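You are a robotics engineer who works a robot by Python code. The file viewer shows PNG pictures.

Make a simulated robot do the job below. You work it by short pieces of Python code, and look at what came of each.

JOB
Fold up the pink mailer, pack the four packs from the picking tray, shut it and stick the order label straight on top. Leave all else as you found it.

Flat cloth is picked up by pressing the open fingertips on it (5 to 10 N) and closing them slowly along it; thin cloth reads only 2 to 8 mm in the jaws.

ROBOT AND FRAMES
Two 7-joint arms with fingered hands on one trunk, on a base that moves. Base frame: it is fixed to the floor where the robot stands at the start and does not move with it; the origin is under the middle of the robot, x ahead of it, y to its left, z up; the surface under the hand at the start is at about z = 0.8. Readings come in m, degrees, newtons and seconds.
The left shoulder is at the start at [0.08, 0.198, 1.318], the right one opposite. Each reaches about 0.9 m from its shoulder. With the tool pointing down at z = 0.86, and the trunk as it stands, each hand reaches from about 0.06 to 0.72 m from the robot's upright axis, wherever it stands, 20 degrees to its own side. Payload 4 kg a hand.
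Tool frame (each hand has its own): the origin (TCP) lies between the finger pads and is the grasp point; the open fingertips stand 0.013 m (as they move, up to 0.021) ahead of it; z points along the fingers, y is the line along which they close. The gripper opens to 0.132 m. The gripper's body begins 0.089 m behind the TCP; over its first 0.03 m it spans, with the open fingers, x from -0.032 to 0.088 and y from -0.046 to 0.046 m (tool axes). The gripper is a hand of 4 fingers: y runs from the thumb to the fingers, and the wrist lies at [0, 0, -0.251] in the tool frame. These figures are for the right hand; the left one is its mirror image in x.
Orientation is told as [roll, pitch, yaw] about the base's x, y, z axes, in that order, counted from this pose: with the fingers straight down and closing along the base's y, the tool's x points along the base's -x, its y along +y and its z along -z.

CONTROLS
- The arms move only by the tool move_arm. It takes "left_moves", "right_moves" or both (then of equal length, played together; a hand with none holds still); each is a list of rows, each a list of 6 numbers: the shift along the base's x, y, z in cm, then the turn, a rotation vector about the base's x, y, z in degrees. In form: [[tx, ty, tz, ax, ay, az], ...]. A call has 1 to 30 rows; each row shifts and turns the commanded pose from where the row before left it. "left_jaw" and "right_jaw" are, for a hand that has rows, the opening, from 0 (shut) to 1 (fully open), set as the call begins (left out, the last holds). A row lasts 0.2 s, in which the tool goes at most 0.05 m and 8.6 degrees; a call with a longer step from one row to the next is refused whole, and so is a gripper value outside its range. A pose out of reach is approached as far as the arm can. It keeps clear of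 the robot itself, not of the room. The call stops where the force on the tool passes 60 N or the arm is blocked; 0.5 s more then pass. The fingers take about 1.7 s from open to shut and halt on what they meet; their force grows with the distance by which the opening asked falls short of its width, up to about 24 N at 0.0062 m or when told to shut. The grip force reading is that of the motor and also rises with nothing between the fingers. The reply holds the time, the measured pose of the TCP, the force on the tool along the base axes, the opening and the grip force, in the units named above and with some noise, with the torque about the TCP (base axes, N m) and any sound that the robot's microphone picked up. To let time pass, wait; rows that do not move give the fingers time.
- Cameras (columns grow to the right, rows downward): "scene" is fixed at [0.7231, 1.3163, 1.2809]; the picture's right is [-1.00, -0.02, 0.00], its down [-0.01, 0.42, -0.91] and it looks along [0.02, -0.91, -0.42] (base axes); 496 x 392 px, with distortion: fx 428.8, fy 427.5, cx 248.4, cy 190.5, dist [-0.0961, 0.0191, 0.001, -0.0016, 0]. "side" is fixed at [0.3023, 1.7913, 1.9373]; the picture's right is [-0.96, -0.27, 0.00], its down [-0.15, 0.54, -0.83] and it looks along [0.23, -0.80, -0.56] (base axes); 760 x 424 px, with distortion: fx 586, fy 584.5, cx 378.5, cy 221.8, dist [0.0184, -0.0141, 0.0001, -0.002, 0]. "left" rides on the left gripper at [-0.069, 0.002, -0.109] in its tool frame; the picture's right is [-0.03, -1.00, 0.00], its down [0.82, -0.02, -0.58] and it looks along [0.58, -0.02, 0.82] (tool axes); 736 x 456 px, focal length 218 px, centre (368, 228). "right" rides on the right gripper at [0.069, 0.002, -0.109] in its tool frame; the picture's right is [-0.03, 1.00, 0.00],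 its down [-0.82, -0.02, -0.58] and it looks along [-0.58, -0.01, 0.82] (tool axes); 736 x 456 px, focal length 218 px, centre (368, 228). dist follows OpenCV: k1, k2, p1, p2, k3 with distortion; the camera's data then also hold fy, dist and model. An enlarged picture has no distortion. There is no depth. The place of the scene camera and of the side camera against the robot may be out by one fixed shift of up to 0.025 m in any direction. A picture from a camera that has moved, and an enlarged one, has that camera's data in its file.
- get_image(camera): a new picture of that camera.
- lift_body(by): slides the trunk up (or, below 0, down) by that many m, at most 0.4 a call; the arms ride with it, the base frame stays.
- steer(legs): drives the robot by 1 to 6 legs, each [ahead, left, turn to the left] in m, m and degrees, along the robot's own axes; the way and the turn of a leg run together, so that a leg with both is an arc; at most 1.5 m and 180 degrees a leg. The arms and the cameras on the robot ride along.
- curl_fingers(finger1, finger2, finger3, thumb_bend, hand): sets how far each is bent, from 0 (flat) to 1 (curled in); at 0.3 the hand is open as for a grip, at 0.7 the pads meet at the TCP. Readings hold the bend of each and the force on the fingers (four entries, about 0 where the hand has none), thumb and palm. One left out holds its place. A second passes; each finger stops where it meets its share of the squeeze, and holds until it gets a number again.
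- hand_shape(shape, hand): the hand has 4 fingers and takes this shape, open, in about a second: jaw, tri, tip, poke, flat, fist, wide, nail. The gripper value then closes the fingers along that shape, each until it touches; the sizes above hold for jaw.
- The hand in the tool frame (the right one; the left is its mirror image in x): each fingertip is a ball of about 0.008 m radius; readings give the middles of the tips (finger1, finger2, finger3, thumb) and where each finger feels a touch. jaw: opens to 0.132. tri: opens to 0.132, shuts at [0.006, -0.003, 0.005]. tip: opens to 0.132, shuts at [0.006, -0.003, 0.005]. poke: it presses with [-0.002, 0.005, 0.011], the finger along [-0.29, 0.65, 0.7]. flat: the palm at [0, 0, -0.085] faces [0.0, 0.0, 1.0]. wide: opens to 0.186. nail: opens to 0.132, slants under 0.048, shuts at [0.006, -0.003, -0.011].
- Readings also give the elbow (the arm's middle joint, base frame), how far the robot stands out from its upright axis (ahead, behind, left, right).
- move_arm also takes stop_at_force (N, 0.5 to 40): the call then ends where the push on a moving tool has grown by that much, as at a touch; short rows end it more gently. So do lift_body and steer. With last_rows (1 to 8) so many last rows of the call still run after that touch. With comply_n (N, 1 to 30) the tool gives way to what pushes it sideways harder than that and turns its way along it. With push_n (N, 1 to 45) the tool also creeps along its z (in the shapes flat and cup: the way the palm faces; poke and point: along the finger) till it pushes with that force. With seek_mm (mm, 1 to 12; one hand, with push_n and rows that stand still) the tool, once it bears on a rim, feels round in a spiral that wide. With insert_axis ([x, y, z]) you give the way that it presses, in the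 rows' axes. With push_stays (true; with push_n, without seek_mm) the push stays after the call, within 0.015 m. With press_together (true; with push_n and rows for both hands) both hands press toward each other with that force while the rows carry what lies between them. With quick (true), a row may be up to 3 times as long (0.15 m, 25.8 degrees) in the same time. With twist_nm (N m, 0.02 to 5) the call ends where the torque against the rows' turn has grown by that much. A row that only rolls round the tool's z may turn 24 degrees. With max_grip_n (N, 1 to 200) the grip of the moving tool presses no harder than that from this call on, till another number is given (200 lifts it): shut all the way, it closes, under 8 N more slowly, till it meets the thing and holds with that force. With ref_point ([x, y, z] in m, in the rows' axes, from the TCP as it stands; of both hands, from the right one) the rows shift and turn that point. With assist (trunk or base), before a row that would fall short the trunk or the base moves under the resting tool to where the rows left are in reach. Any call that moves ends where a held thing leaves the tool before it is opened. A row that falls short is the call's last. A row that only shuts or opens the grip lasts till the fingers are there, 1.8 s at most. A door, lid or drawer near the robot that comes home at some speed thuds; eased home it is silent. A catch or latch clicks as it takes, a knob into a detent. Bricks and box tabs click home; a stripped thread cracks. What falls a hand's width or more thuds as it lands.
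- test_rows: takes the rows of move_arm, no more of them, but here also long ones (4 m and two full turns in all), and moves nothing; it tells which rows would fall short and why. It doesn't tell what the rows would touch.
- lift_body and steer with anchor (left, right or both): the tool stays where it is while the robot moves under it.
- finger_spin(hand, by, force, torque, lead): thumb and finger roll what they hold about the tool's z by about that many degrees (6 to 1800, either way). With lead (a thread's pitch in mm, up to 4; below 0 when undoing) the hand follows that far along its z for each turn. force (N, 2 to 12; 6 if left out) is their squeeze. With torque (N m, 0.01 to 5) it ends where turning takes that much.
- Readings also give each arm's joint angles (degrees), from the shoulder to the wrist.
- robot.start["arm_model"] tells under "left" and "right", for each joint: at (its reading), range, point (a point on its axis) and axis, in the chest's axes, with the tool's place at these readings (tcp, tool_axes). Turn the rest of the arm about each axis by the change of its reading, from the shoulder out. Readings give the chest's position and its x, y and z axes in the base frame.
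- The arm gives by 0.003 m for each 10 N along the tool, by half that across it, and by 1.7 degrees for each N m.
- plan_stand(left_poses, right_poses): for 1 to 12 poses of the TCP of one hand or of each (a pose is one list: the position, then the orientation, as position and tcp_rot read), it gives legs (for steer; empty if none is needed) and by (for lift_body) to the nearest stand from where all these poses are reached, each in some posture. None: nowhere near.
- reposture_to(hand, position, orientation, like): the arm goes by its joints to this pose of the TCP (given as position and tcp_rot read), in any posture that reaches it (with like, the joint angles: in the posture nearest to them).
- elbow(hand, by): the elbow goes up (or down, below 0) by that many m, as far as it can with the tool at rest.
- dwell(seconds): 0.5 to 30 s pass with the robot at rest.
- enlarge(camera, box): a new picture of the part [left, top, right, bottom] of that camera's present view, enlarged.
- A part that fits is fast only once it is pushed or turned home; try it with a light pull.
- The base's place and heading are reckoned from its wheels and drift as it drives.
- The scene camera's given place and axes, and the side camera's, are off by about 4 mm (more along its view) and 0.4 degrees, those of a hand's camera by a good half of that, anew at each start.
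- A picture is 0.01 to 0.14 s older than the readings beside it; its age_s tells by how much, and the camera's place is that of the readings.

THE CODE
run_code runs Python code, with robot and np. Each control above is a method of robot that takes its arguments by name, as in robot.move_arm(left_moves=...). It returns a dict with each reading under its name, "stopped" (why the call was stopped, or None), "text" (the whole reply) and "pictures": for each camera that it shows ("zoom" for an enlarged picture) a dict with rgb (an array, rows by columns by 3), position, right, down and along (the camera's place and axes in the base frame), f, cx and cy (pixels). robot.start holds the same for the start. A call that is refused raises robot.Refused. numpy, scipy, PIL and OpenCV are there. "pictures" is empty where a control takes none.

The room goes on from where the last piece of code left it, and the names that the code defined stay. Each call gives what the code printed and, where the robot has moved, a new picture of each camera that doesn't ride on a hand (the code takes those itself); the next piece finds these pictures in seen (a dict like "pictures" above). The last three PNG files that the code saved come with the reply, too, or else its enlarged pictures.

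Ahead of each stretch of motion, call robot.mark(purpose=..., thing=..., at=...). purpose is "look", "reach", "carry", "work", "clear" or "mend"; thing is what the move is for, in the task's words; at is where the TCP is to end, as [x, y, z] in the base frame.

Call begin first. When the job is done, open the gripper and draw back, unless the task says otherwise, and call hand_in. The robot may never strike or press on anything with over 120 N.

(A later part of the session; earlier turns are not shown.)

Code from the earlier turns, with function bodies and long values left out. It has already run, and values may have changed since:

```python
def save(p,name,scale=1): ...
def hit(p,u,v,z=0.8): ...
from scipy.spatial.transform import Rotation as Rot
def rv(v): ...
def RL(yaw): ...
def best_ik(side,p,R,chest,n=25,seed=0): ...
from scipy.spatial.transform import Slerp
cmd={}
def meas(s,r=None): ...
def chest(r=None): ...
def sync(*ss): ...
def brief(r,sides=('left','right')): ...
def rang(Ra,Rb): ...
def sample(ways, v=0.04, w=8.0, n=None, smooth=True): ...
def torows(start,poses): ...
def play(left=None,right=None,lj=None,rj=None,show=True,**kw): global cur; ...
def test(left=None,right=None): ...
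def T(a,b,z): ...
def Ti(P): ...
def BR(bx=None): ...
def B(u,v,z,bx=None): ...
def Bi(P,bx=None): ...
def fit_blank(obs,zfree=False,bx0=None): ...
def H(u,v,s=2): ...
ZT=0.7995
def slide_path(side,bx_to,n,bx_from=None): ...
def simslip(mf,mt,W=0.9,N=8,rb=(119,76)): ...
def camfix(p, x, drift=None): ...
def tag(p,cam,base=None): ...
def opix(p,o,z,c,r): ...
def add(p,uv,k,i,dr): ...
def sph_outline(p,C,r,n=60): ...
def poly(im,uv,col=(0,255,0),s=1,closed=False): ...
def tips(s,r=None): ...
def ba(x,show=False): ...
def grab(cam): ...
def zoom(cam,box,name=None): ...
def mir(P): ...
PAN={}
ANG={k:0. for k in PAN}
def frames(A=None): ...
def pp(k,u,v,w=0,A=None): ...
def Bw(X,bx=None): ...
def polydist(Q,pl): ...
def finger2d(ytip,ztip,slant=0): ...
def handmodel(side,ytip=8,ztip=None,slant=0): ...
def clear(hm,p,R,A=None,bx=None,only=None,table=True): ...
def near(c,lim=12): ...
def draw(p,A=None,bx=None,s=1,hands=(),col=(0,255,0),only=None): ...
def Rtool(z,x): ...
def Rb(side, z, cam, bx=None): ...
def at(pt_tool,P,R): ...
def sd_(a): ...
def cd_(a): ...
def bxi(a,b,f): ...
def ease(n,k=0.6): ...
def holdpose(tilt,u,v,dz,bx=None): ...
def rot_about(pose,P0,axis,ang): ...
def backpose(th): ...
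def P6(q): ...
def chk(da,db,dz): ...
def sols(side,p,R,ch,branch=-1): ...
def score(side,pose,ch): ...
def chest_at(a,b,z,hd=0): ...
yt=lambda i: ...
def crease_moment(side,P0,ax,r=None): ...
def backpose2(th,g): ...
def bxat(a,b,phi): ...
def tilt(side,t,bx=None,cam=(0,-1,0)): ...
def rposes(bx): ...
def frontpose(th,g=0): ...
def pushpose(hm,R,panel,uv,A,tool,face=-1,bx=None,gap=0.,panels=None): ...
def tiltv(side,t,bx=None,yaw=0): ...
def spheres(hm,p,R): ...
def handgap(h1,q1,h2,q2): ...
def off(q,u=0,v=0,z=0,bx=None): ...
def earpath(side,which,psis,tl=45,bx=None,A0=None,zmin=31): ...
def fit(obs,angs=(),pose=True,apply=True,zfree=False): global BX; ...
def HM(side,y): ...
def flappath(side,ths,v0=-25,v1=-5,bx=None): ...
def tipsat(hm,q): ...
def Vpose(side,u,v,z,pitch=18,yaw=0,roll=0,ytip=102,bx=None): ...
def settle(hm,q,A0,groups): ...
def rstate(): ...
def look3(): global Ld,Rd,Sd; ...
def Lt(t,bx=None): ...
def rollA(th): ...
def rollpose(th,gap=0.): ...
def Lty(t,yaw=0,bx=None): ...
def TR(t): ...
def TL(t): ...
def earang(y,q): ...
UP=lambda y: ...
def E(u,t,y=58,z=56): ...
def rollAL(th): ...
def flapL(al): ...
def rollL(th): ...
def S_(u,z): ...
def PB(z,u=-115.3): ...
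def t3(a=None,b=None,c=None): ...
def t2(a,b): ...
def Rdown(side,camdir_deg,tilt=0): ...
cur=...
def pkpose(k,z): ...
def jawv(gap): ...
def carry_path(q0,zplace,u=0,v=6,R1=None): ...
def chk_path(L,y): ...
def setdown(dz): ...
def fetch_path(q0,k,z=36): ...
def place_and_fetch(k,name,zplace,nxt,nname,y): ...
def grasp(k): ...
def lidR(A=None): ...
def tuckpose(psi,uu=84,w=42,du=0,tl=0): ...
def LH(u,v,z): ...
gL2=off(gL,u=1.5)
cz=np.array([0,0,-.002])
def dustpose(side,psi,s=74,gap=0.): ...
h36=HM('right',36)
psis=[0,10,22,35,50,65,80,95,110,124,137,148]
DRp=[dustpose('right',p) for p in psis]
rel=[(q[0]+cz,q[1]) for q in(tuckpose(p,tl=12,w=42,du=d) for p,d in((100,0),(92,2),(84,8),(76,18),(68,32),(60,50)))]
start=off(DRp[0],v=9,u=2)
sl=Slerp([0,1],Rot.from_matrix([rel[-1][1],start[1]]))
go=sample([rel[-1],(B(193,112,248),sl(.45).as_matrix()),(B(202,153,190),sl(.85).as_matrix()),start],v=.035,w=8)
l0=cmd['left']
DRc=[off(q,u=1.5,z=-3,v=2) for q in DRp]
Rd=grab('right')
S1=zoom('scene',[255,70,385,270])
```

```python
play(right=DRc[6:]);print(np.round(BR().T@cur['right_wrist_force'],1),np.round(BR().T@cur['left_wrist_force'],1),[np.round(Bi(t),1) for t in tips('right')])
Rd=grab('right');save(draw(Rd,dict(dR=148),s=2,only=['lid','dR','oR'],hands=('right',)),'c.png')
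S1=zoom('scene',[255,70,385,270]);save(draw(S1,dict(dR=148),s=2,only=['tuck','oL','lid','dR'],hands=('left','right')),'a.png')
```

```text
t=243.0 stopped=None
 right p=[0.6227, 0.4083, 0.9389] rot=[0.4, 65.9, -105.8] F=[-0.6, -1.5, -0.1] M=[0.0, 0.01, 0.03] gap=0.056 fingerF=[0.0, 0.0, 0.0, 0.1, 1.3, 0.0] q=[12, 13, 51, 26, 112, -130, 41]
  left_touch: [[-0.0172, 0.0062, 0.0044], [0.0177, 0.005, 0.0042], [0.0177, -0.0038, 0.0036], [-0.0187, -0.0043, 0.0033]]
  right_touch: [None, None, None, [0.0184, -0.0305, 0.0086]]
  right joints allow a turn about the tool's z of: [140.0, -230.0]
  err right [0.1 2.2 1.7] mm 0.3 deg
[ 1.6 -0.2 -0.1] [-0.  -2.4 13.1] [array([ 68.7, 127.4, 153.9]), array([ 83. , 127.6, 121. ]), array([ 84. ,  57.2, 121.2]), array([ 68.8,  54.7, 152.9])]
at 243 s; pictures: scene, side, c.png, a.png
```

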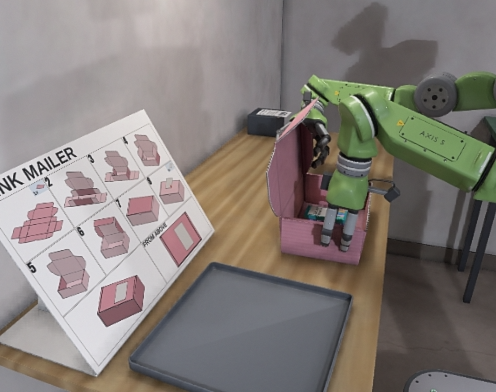

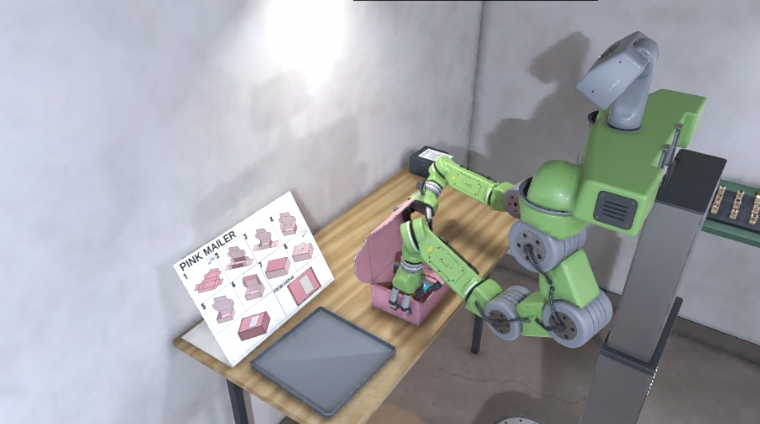

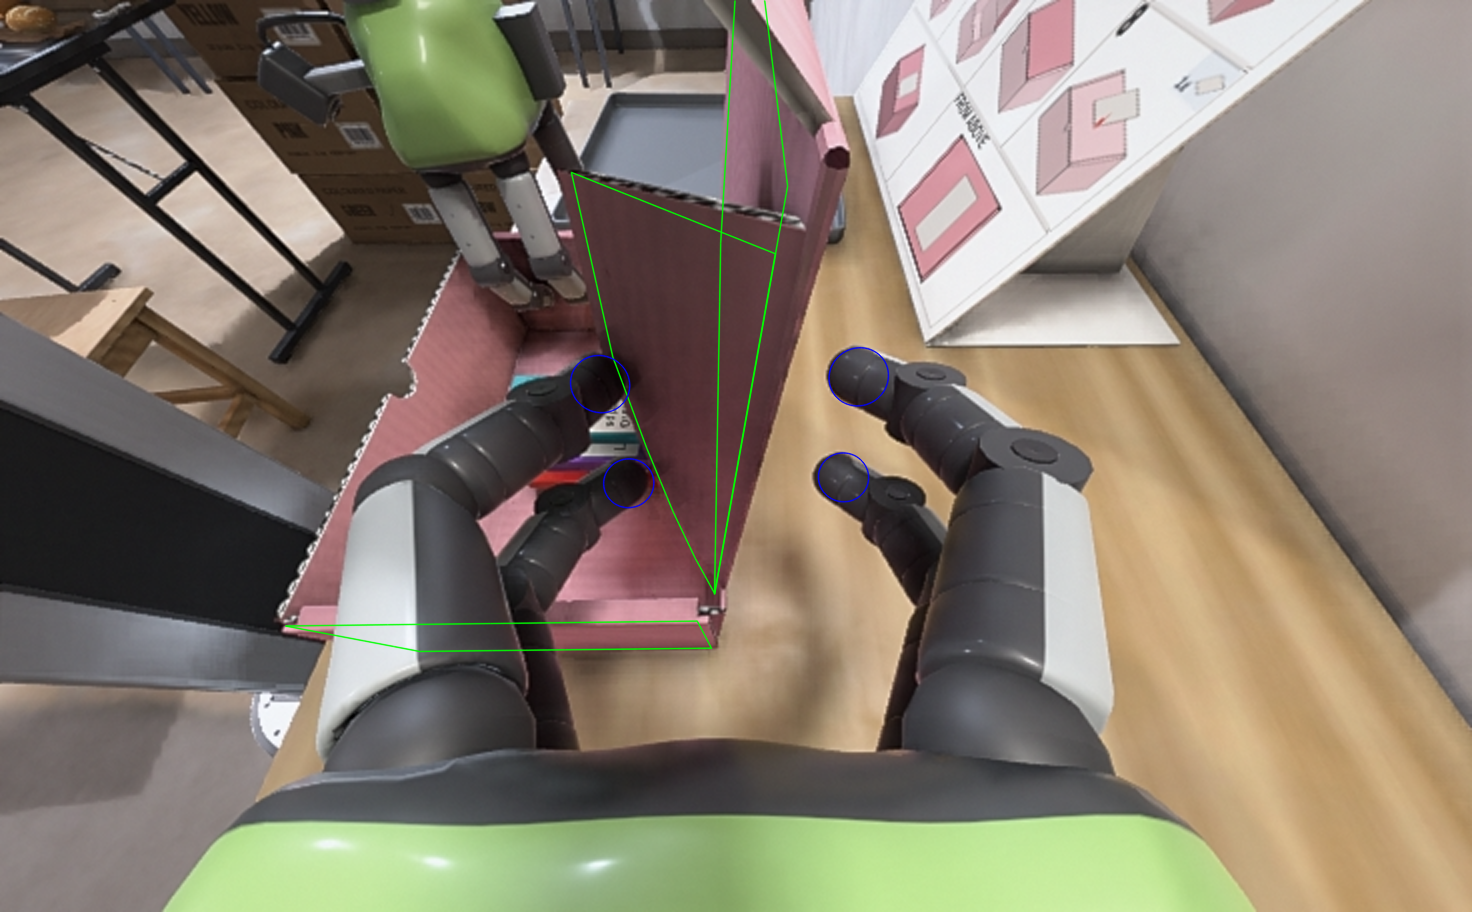

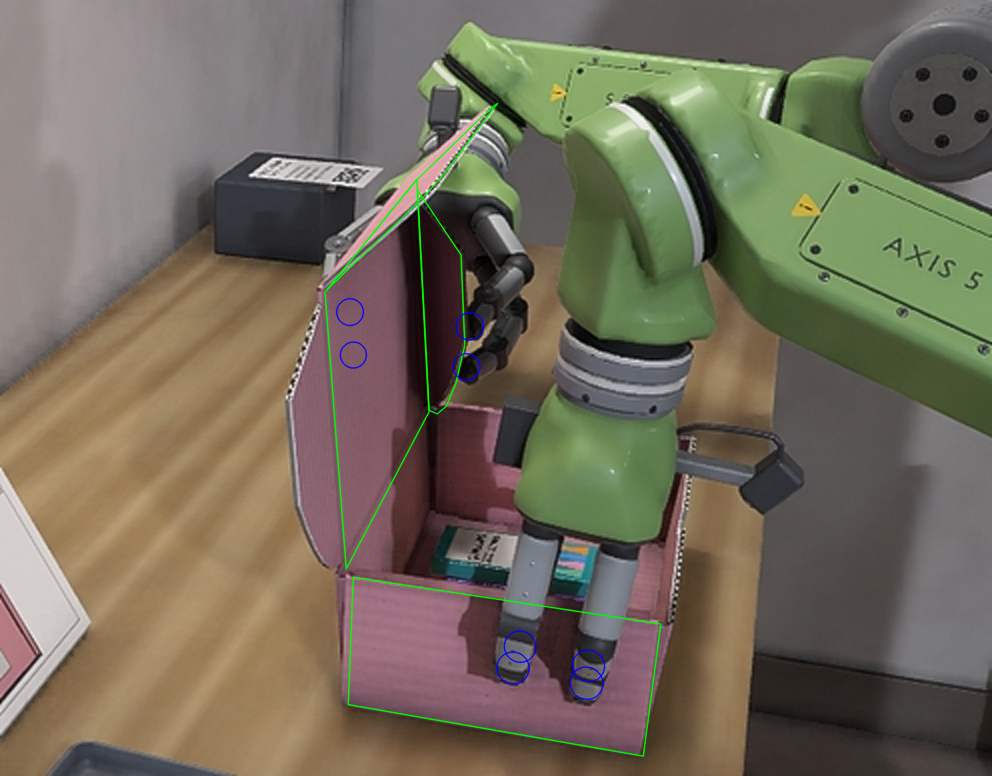

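```python
q0=cmd['right'];q1=off(q0,u=-4,v=0.5)
play(right=[off(q0,u=-2),q1]+[q1]*7,rj=jawv(5),max_grip_n=9);print(np.round(BR().T@cur['right_wrist_force'],1),[np.round(Bi(t),1) for t in tips('right')],cur['right_finger_force'])
Rd=grab('right');save(draw(Rd,dict(dR=172),s=2,only=['lid','dR','oR'],hands=('right',)),'c.png')
```

```text
t=244.7 stopped=stopped in row 7 (right hand): the held thing left the tool; the commanded pose is now the measured one
 right p=[0.6259, 0.4125, 0.9394] rot=[0.0, 65.8, -106.3] F=[0.9, 1.4, -0.1] M=[0.05, 0.09, -0.06] gap=0.024 fingerF=[2.6, 3.0, 5.2, 0.0, 0.1, 0.0] q=[12, 12, 52, 26, 112, -129, 41]
  left_mean force: [-1.52, 0.75, 12.26]
  left_touch: [[-0.0182, 0.0061, 0.0034], [0.0177, 0.0043, 0.0044], [0.0181, -0.004, 0.0034], [-0.0196, -0.0032, 0.0037]]
  right_mean force: [-0.98, -0.02, -0.16]
  right_touch: [[0.0186, -0.0002, 0.0015], [-0.0176, -0.0016, 0.002], [-0.0176, -0.0075, 0.005], None]
  right joints allow a turn about the tool's z of: [140.0, -230.0]
  stopped in row 7 (right hand): the held thing left the tool; the commanded pose is now the measured one
  err right [0. 0. 0.] mm 0.0 deg
[-1.6  0.5 -0.1] [array([ 67.1, 101. , 155.3]), array([ 81.2, 100.1, 122.3]), array([ 78.6,  79.8, 121.1]), array([ 65.3,  73.5, 155.1])] 9.3
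at 245 s; pictures: scene, side, c.png
```

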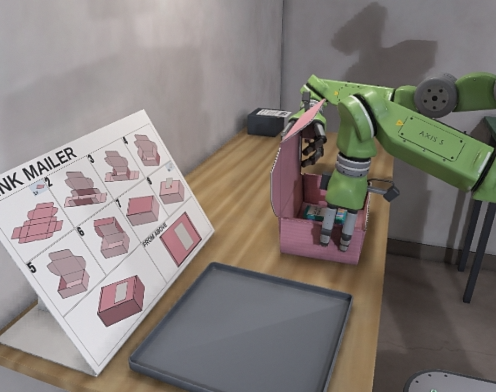

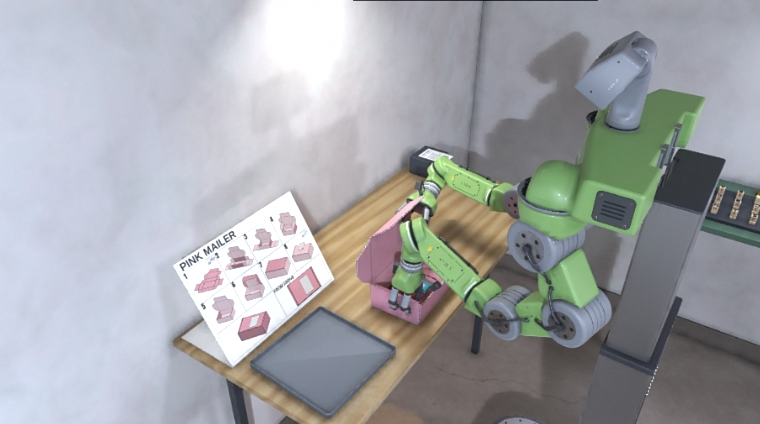

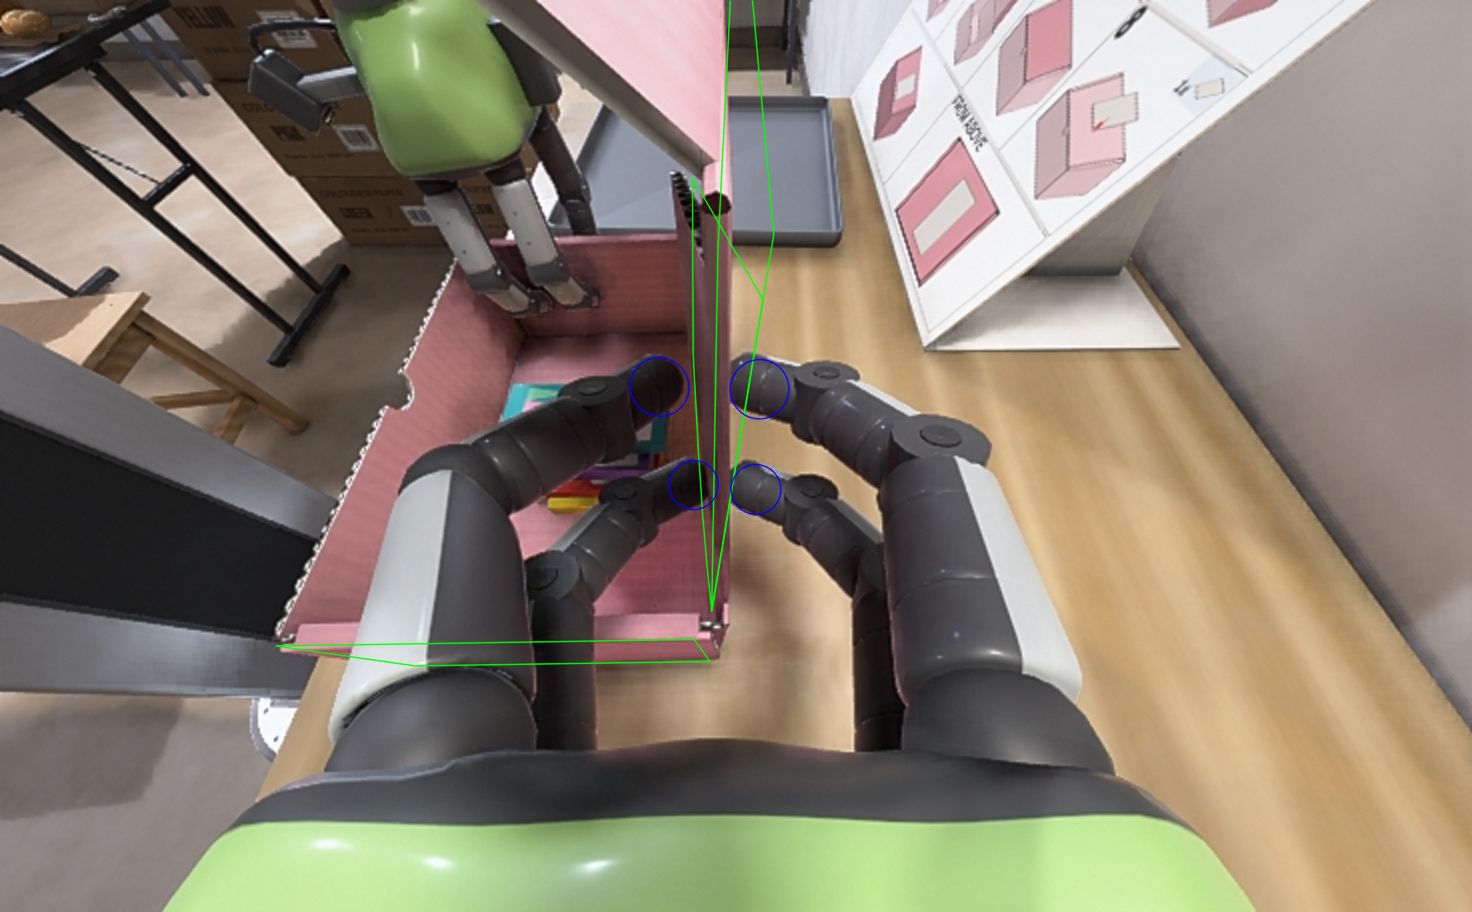

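```python
def topress(z,u=120.3,v=0,t=45): return at([18,0,5],B(u,v,z),tiltv('right',t))
q0=cmd['right']
L=[q0,off(q0,u=3)]+sample([off(q0,u=3),DRc[-2],DRc[8],DRc[7],off(DRc[7],u=18,v=-12),(*topress(125,u=135,v=20,t=55),),(*topress(106),.02)],v=.028,w=6)
for q in L: print(np.round(Bi(q[0])),near(clear(h36,*q,dict(dR=90)),10))
r=test(right=L)
if 'every row' in r['text']:
    robot.mark(purpose='reach',thing='right wall of the pink mailer',at=[float(x) for x in topress(88)[0]])
    play(right=L[:6],rj=jawv(55),max_grip_n=200,show=False);print(cur['stopped'])
    play(right=L[6:],rj=jawv(84));print([np.round(Bi(t),1) for t in tips('right')])
    ANG['dR']=89
    Rd=grab('right');save(draw(Rd,s=2,only=['lid','dR','oR','iR'],hands=('right',)),'c.png')
    S1=zoom('scene',[255,70,385,270]);save(draw(S1,s=2,only=['tuck','oL','lid','dR'],hands=('left','right')),'a.png')
```

```text
[ 76.  94. 140.] {'dR': (-10.5, 'thp')}
[ 79.  94. 140.] {'dR': (-9.9, 'thm')}
[101.  82. 139.] {'dR': (-9.5, 'thm')}
[125.  78. 139.] {'dR': (-6.3, 'thT')}
[146.  66. 139.] {}
[150.  43. 130.] {}
[150.  22. 115.] {}
[145.   9. 105.] {}
[137.  -0.  97.] {'dR': (4.0, 'f1T')}
every row is in reach
right fingertips at the last pose, as now bent (base frame): [[0.525, 0.392, 0.907], [0.518, 0.368, 0.882], [0.501, 0.375, 0.88], [0.503, 0.399, 0.907]]
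None
t=248.2 stopped=None
 right p=[0.5171, 0.3801, 0.8964] rot=[0.3, 44.8, -106.2] F=[0.3, 0.3, 0.1] M=[0.01, 0.04, 0.04] gap=0.082 fingerF=[0.1, 0.1, 0.0, 0.1, 0.0, 0.0] q=[16, -16, 74, 42, 100, -141, 49]
  left_touch: [[-0.018, 0.0059, 0.004], [0.0183, 0.0046, 0.0038], [0.0197, -0.0044, 0.0041], [-0.0178, -0.0038, 0.0037]]
  right joints allow a turn about the tool's z of: [140.0, -250.0]
  err right [-1.6 -0.4  0.1] mm 0.3 deg
[array([120.5,  48.5, 106. ]), array([146.2,  48.3,  81.1]), array([147. , -51. ,  80.1]), array([121.3, -51.3, 106.3])]
at 248 s; pictures: scene, side, c.png, a.png
```

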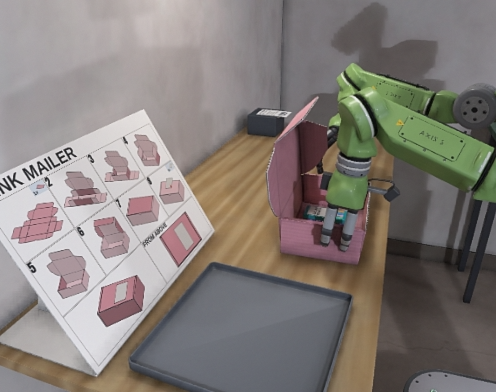

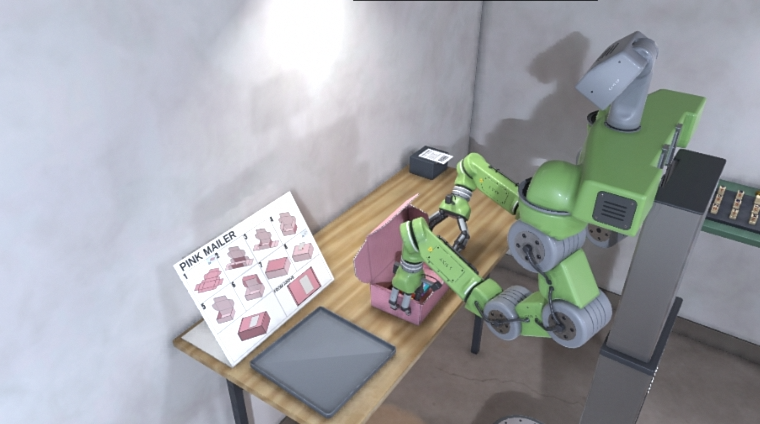

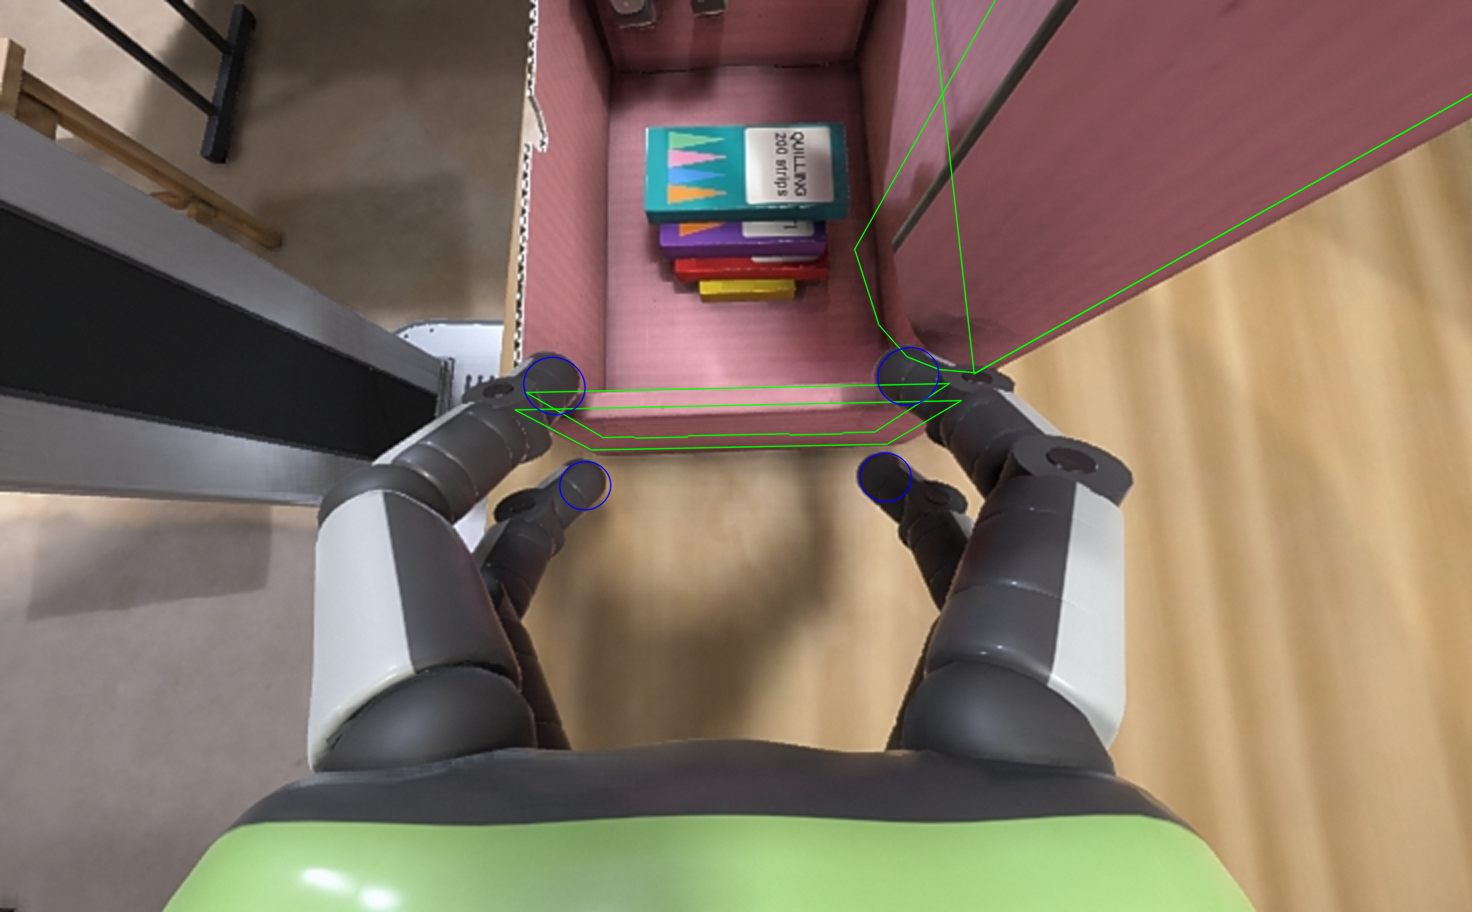

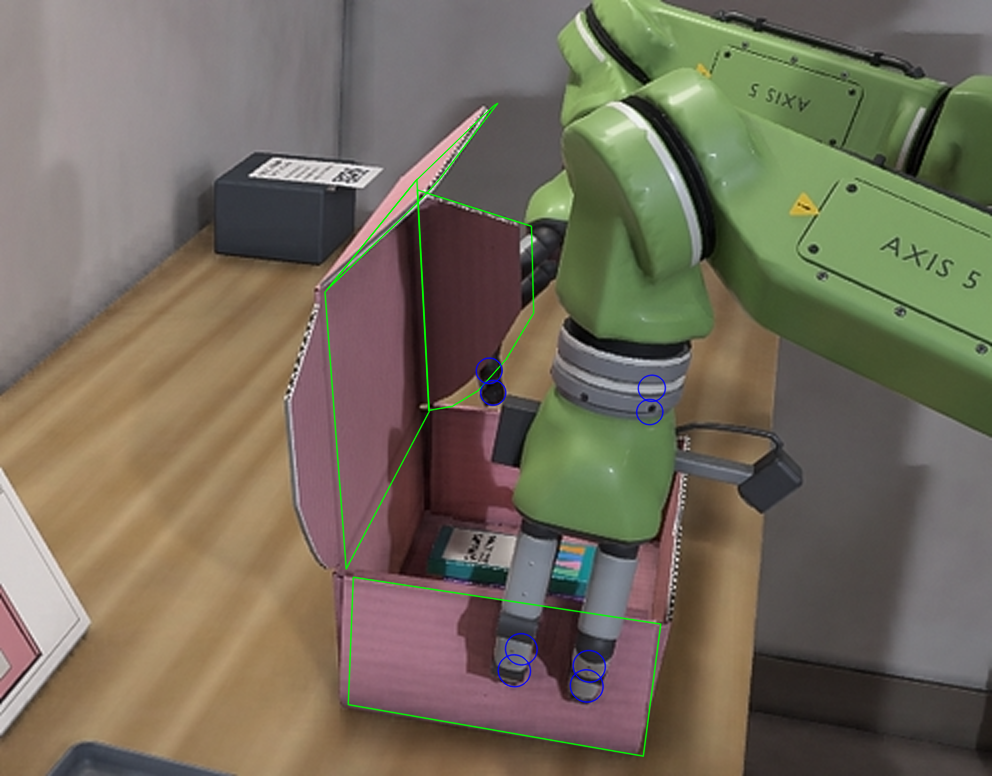

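```python
for nm,uv,z in (('in',(620,392),80.5),('in',(850,388),80.5),('out',(620,414),79),('out',(850,410),79),('floor fl',(612,71),3),('floor bl',(858,64),3),('notch',(546,130),68)): print(nm,np.round(Bi(hit(Rd,*H(*uv),ZT+z/1000)),1))
obs=[(Rd,H(546,130),'front',(0,-143,0)),(Rd,H(858,64),'base',(-112.3,75,1.5)),(Rd,H(612,71),'base',(-112.3,-75,1.5)),(Rd,H(895,249),'dR',(177.5,219,0)),
(S1,H(342,707),'oL',(-121,77.2,-1.5)),(S1,H(642,756),'oL',(-121,-77.2,-1.5)),(S1,H(288,399),'dL',(-177.5,273.3,0)),(S1,H(320,288),'tuck',(-105.5,303.5,0)),(S1,H(686,437),'front',(117,-153,0)),(S1,H(672,622),'front',(-117,-153,0)),(S1,H(486,108),'tuck',(86,376,0)),(S1,H(519,225),'dR',(177.5,273.3,0))]
fit(obs,angs=('lid','tuck','dR','front'))
for nm,uv,z in (('in',(620,392),80.5),('in',(850,388),80.5),('out',(620,414),79),('out',(850,410),79)): print(nm,np.round(Bi(hit(Rd,*H(*uv),ZT+z/1000)),1))
h36L=HM('left',36)
DLp=[dustpose('left',p) for p in psis];startL=off(DLp[0],v=9,u=-2)
l0=cmd['left'];lm=meas('left')
sl=Slerp([0,1],Rot.from_matrix([l0[1],startL[1]]))
Lw=[off(l0,z=5),off(l0,z=8)]+sample([off(l0,z=8),(*off(l0,z=66),.035),(B(-175,-15,125),sl(.3).as_matrix()),(B(-228,60,135),sl(.72).as_matrix()),(B(-222,140,137),sl(.97).as_matrix()),(*startL,.03)],v=.04,w=8.3)
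for q in Lw: print(np.round(Bi(q[0])),near(clear(h36L,*q),20))
test(left=Lw);test(left=Lw[::2]+DLp)
```

```text
in [115.  -40.1  80.5]
in [115.3  39.   80.5]
out [122.4 -40.3  79. ]
out [122.7  38.9  79. ]
floor fl [-113.   -72.3    3. ]
floor bl [-113.1   76.6    3. ]
notch [ -3.7 -77.6  68. ]
box [132.2 274.6] phi -2.3 moved [-1.5  4.3] 1.3 deg  {'lid': -1.3, 'tuck': 50.5, 'dR': 87.0, 'front': 85.2} res [-0.2  3.7  0.1 -2.  -0.9  0.7 -0.1 -0.1  0.2 -0.2 -1.1 -0.6  0.   2.1
 -0.2  1.4  0.4  0.6 -1.4  0.9  0.8 -0.7 -0.4 -0.5]
in [115.5 -47.   80.5]
in [117.6  32.   80.5]
out [122.9 -47.4  79. ]
out [124.9  31.8  79. ]
[-115.  -30.   44.] {'front': (18.3, 'f1m')}
[-115.  -30.   47.] {'front': (18.8, 'f1m')}
[-115.  -30.   90.] {}
[-116.  -30.  108.] {}
[-127.  -29.  115.] {}
[-146.  -25.  120.] {}
[-165.  -20.  123.] {}
[-178.  -13.  126.] {}
[-189.   -3.  128.] {}
[-200.    8.  130.] {}
[-210.   22.  132.] {}
[-219.   37.  134.] {}
[-226.   54.  135.] {'dL': (15.7, 'f1T')}
[-231.   75.  136.] {}
[-233.  106.  136.] {}
[-229.  132.  137.] {}
[-216.  142.  137.] {}
[-184.  148.  136.] {'dL': (9.1, 'thd')}
every row is in reach
left fingertips at the last pose, as now bent (base frame): [[0.763, 0.638, 0.956], [0.766, 0.653, 0.923], [0.747, 0.657, 0.923], [0.745, 0.643, 0.956]]
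every row is in reach
left fingertips at the last pose, as now bent (base frame): [[0.681, 0.554, 0.961], [0.684, 0.568, 0.928], [0.665, 0.573, 0.929], [0.662, 0.559, 0.961]]
at 248 s; pictures: scene, side
```

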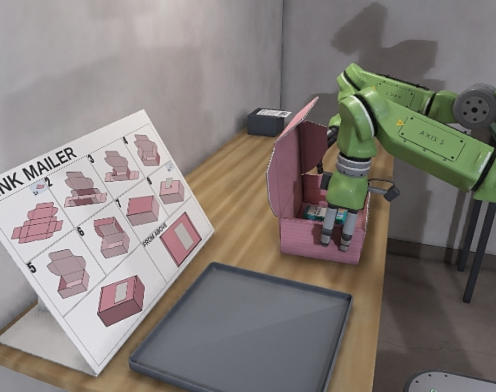

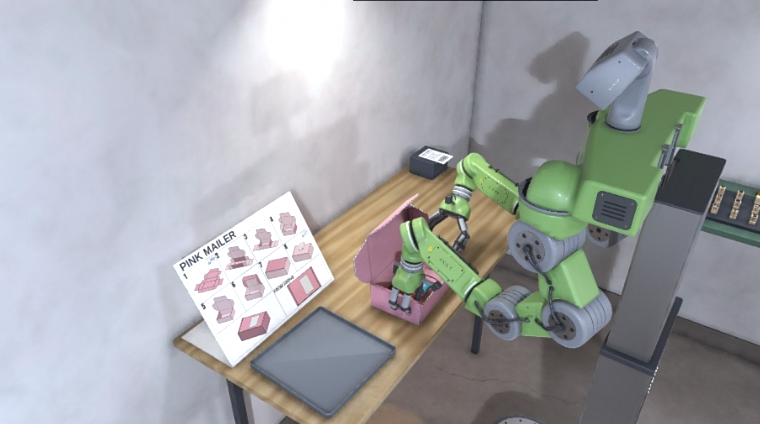

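```python
ps=grab('scene');pd=grab('side');pr=grab('right');pl=grab('left')
z1=zoom('scene',[150,110,450,330])
save(draw(z1,s=1),'a.png')
save(np.vstack([draw(pl,s=1.3,hands=['left']),draw(pr,s=1.3,hands=['right'])]),'b.png')
z2=zoom('side',[300,100,640,330]);save(draw(z2),'c.png')
print(len(Lw),[ (np.round(Bi(x[0])), ) for x in Lw])
print(np.round(Bi(startL[0])),[np.round(Bi(x[0])) for x in DLp])
print(psis)
for s in ('left','right'):
    print(s,np.round(Bi(meas(s)[0]),1),np.round([Bi(t) for t in tips(s)],1))
print(list(PAN.keys()))
for k in PAN: print(k,PAN[k])
```

```text
18 [(array([-115.,  -30.,   44.]),), (array([-115.,  -30.,   47.]),), (array([-115.,  -30.,   90.]),), (array([-116.,  -30.,  108.]),), (array([-127.,  -29.,  115.]),), (array([-146.,  -25.,  120.]),), (array([-165.,  -20.,  123.]),), (array([-178.,  -13.,  126.]),), (array([-189.,   -3.,  128.]),), (array([-200.,    8.,  130.]),), (array([-210.,   22.,  132.]),), (array([-219.,   37.,  134.]),), (array([-226.,   54.,  135.]),), (array([-231.,   75.,  136.]),), (array([-233.,  106.,  136.]),), (array([-229.,  132.,  137.]),), (array([-216.,  142.,  137.]),), (array([-184.,  148.,  136.]),)]
[-184.  148.  136.] [array([-182.,  139.,  136.]), array([-182.,  127.,  137.]), array([-180.,  114.,  138.]), array([-175.,  102.,  140.]), array([-165.,   90.,  141.]), array([-153.,   82.,  142.]), array([-140.,   78.,  142.]), array([-127.,   76.,  142.]), array([-113.,   76.,  142.]), array([-101.,   80.,  142.]), array([-90.,  85., 142.]), array([-81.,  91., 141.])]
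[0, 10, 22, 35, 50, 65, 80, 95, 110, 124, 137, 148]
left [-116.8  -29.4   46.4] [[-106.2  -46.7   40.8]
 [-106.6  -12.    45.1]
 [-126.3  -11.    43.8]
 [-124.4  -47.1   40.3]]
right [138.8  -8.8  96.9] [[123.   41.4 106. ]
 [148.7  40.7  81.1]
 [147.2 -58.6  80.1]
 [121.5 -58.4 106.3]]
['base', 'front', 'back', 'lid', 'tuck', 'eFR', 'eBR', 'oR', 'sR', 'iR', 'dR', 'eFL', 'eBL', 'oL', 'sL', 'iL', 'dL']
base (None, None, None, [(-120, -76.5), (120, -76.5), (120, 76.5), (-120, 76.5)])
front ('base', (0, -76.5), (0, -1), [(-117, -76.5), (117, -76.5), (117, -153), (10, -153), (7, -146), (0, -143), (-7, -146), (-10, -153), (-117, -153)])
back ('base', (0, 76.5), (0, 1), [(-117, 76.5), (117, 76.5), (117, 153), (-117, 153)])
lid ('back', (0, 153), (0, 1), [(-110, 153), (110, 153), (110, 303.5), (-110, 303.5)])
tuck ('lid', (0, 303.5), (0, 1), [(-105.5, 303.5), (105.5, 303.5), (105.5, 356), (100, 370), (86, 376), (-86, 376), (-100, 370), (-105.5, 356)])
eFR ('front', (117, -100), (1, 0), [(117, -78.5), (186, -78.5), (190, -82), (190, -136), (164, -149), (117, -151.5)])
eBR ('back', (117, 100), (1, 0), [(117, 78.5), (186, 78.5), (190, 82), (190, 136), (164, 149), (117, 151.5)])
oR ('base', (120, 0), (1, 0), [(120, -77), (197.5, -77), (197.5, 77), (120, 77)])
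sR ('oR', (197.5, 0), (1, 0), [(197.5, -73.5), (203.7, -73.5), (203.7, 73.5), (197.5, 73.5)])
iR ('sR', (203.7, 0), (1, 0), [(203.7, -73.5), (279.6, -70.6), (279.6, -55), (282.6, -54), (282.6, -27), (279.6, -26), (279.6, 26), (282.6, 27), (282.6, 54), (279.6, 55), (279.6, 70.6), (203.7, 73.5)])
dR ('lid', (110, 200), (1, 0), [(110, 154), (125, 157), (142, 168), (160, 189), (177.5, 219), (177.5, 273.3), (110, 297)])
eFL ('front', (-117, -100), (-1, 0), [(-117, -78.5), (-186, -78.5), (-190, -82), (-190, -136), (-164, -149), (-117, -151.5)])
eBL ('back', (-117, 100), (-1, 0), [(-117, 78.5), (-186, 78.5), (-190, 82), (-190, 136), (-164, 149), (-117, 151.5)])
oL ('base', (-120, 0), (-1, 0), [(-120, -77), (-197.5, -77), (-197.5, 77), (-120, 77)])
sL ('oL', (-197.5, 0), (-1, 0), [(-197.5, -73.5), (-203.7, -73.5), (-203.7, 73.5), (-197.5, 73.5)])
iL ('sL', (-203.7, 0), (-1, 0), [(-203.7, -73.5), (-279.6, -70.6), (-279.6, -55), (-282.6, -54), (-282.6, -27), (-279.6, -26), (-279.6, 26), (-282.6, 27), (-282.6, 54), (-279.6, 55), (-279.6, 70.6), (-203.7, 73.5)])
dL ('lid', (-110, 200), (-1, 0), [(-110, 154), (-125, 157), (-142, 168), (-160, 189), (-177.5, 219), (-177.5, 273.3), (-110, 297)])
at 248 s; pictures: a.png, b.png, c.png
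```

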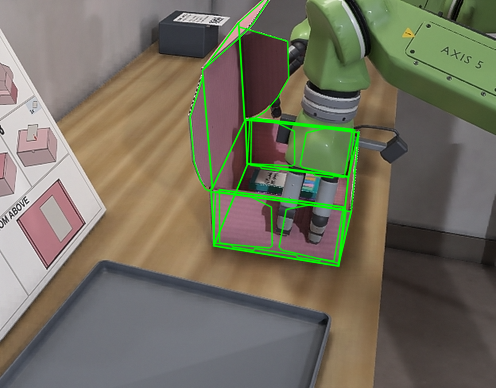

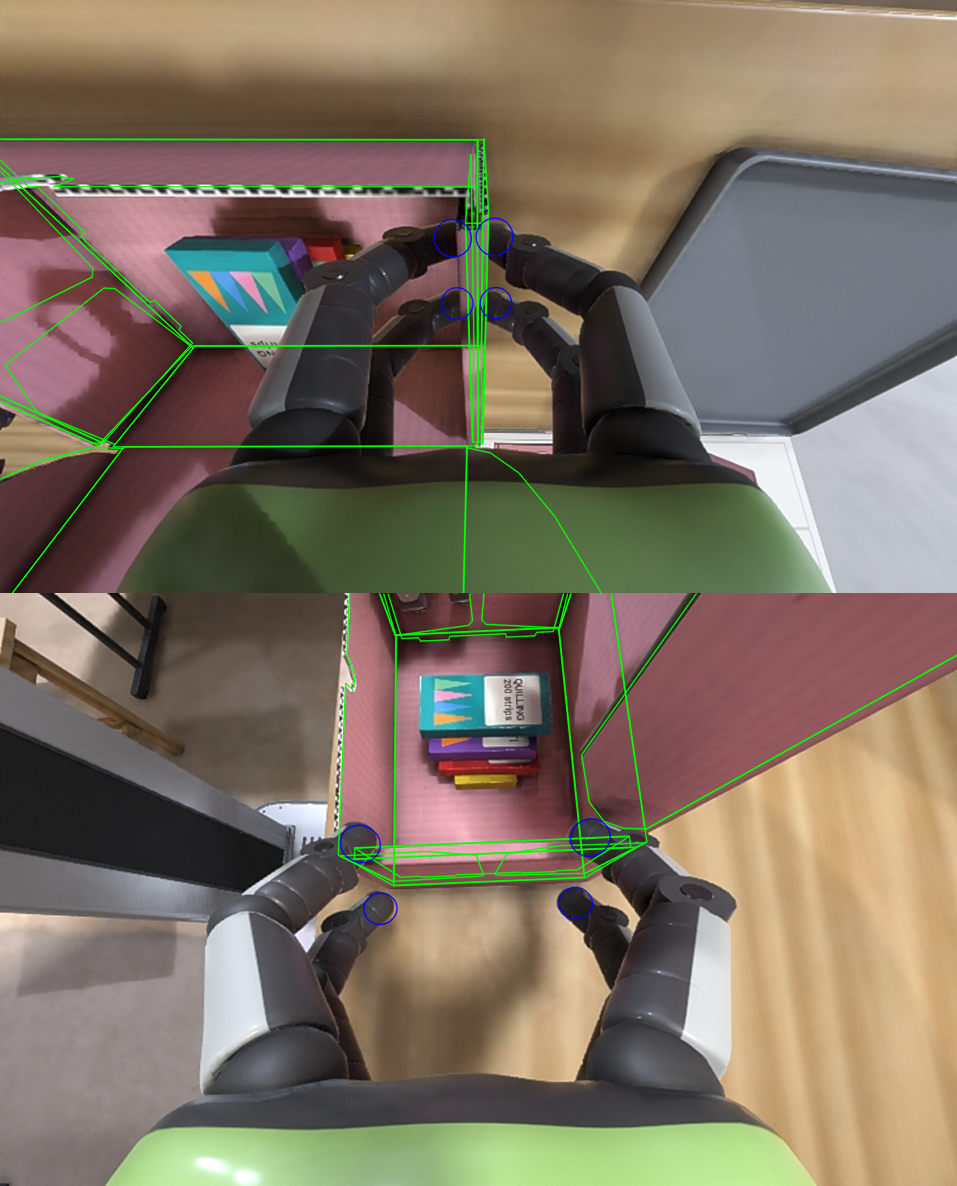

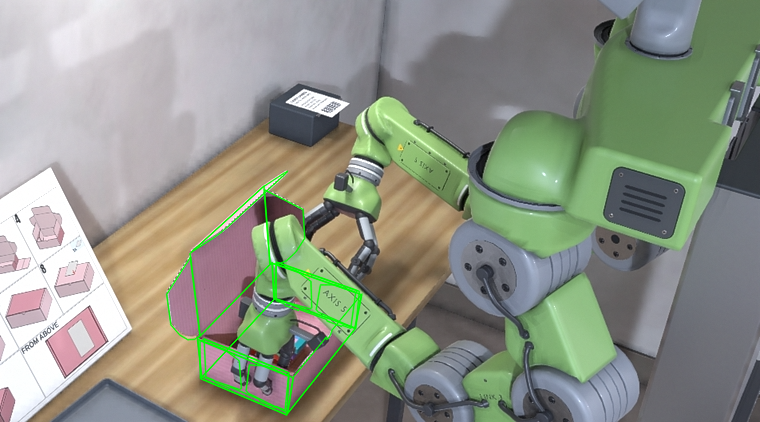

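```python
q0=cmd['right']
q1=off(q0,z=-16);q2=off(q0,z=-27)
robot.mark(purpose='work',thing='pink mailer (hold the right wall down)',at=[float(x) for x in q2[0]])
rows=sample([q0,q1],n=2)+sample([q1,q2],n=3)
play(right=rows)
print(np.round([Bi(t) for t in tips('right')],1))
pr=grab('right');save(draw(pr,s=1.5,hands=['right'],only=['sR']),'a.png')
```

```text
t=249.7 stopped=None
 right p=[0.5199, 0.3786, 0.8794] rot=[1.3, 46.1, -105.1] F=[-2.2, 2.3, 24.0] M=[0.49, -0.02, 0.17] gap=0.083 fingerF=[11.9, 0.1, 0.0, 0.1, 11.9, 0.1] q=[17, -14, 70, 42, 98, -138, 44]
  left_touch: [[-0.0181, 0.0063, 0.0046], [0.0181, 0.0051, 0.0049], [0.0191, -0.0039, 0.0039], [-0.0177, -0.0044, 0.004]]
  right_touch: [[0.0142, 0.0507, 0.0143], None, None, [0.0145, -0.0566, 0.013]]
  right joints allow a turn about the tool's z of: [140.0, -250.0]
  err right [ 1.2 -1.9 10.1] mm 1.5 deg
[[124.2  43.2  89.5]
 [148.7  44.1  64.5]
 [147.9 -55.2  62.3]
 [120.8 -57.9  90. ]]
at 250 s; pictures: scene, side, a.png
```

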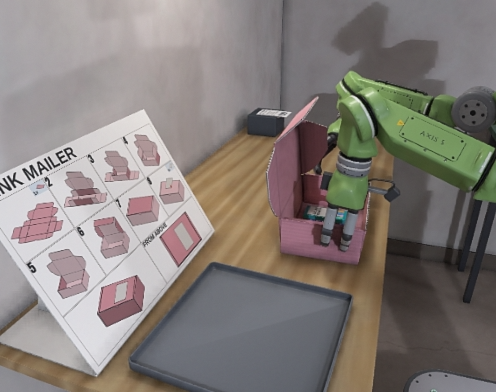

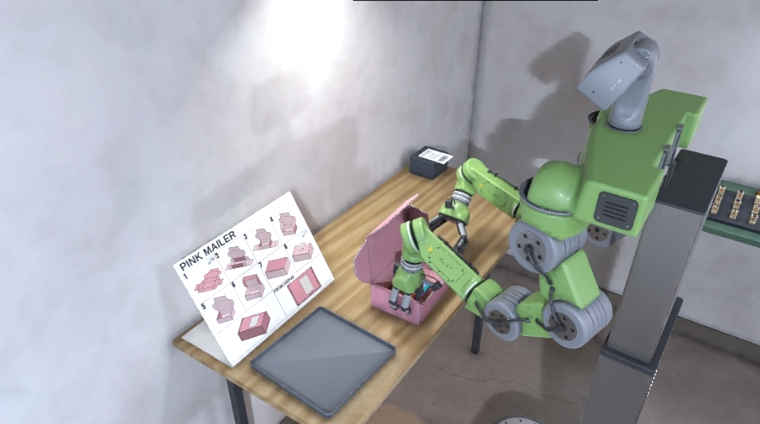

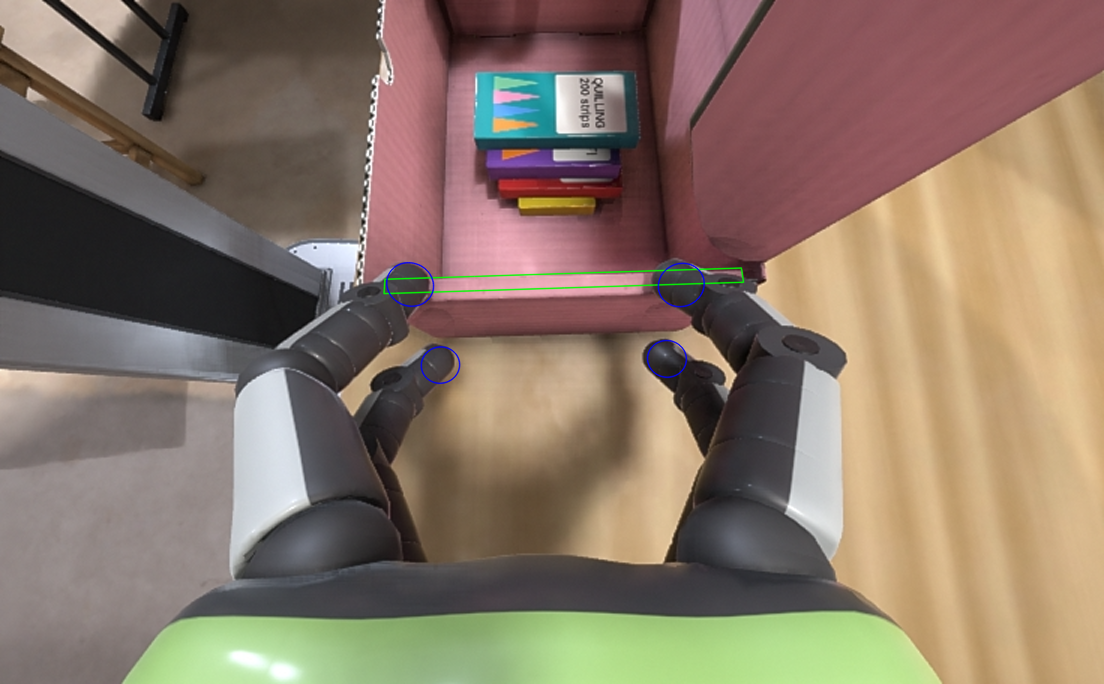

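```python
hm=HM('left',36)
for q in Lw[2:]:
    c=clear(hm,q[0],q[1]);k=min(c,key=lambda k:c[k][0]);print(np.round(Bi(q[0])),k,c[k])
robot.mark(purpose='reach',thing='left side flap of the lid',at=[float(x) for x in Lw[-1][0]])
play(left=Lw,lj=jawv(55))
print(np.round([Bi(t) for t in tips('left')],1))
pl=grab('left');save(draw(pl,s=1.5,hands=['left'],only=['dL','lid','sL','back']),'a.png')
z1=zoom('scene',[150,70,450,310]);save(draw(z1,s=1.5,hands=['left']),'b.png')
```

```text
[-115.  -30.   90.] oL (21.8, 'f3T', array([-205.,  -11.,  -30.]))
[-116.  -30.  108.] oL (29.1, 'thT', array([-220.,  -48.,  -31.]))
[-127.  -29.  115.] sL (31.1, 'f2T', array([-224.,   -6.,  -35.]))
[-146.  -25.  120.] sL (30.4, 'f2T', array([-203.,    0.,  -40.]))
[-165.  -20.  123.] sL (36.9, 'f2T', array([-181.,    9.,  -43.]))
[-178.  -13.  126.] sL (46.7, 'f2T', array([-165.,   19.,  -46.]))
[-189.   -3.  128.] dL (33.0, 'f2p', array([-173.,  248.,   45.]))
[-200.    8.  130.] dL (20.7, 'f2p', array([-193.,  249.,   29.]))
[-210.   22.  132.] dL (24.9, 'f2m', array([-208.,  233.,   19.]))
[-219.   37.  134.] dL (24.8, 'f1m', array([-204.,  252.,   24.]))
[-226.   54.  135.] dL (15.7, 'f1T', array([-197.,  226.,   15.]))
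[-231.   75.  136.] dL (21.3, 'f1T', array([-205.,  230.,  -10.]))
[-233.  106.  136.] dL (46.2, 'f1T', array([-211.,  234.,  -44.]))
[-229.  132.  137.] dL (34.7, 'thT', array([-220.,  223.,   -3.]))
[-216.  142.  137.] dL (22.3, 'thT', array([-205.,  227.,  -14.]))
[-184.  148.  136.] dL (9.1, 'thd', array([-182.,  232.,  -18.]))
t=253.9 stopped=None
 left p=[0.7518, 0.654, 0.944] rot=[-0.1, -65.6, -105.2] F=[-1.1, -0.1, -0.2] M=[0.05, 0.02, 0.0] gap=0.055 fingerF=[0.0, 0.0, 0.0, 0.0, 0.0, 0.0] q=[23, 41, 32, 8, 109, -131, 30]
  right_touch: [[0.0141, 0.0526, 0.0142], None, None, [0.0141, -0.0561, 0.0134]]
  left joints allow a turn about the tool's z of: [220.0, -140.0]
  err left [-1.   3.2  9. ] mm 0.5 deg
[[-174.5  182.8  158.9]
 [-189.2  181.7  126.7]
 [-189.5  110.4  125.6]
 [-175.2  110.7  158.9]]
at 254 s; pictures: scene, side, a.png, b.png
```

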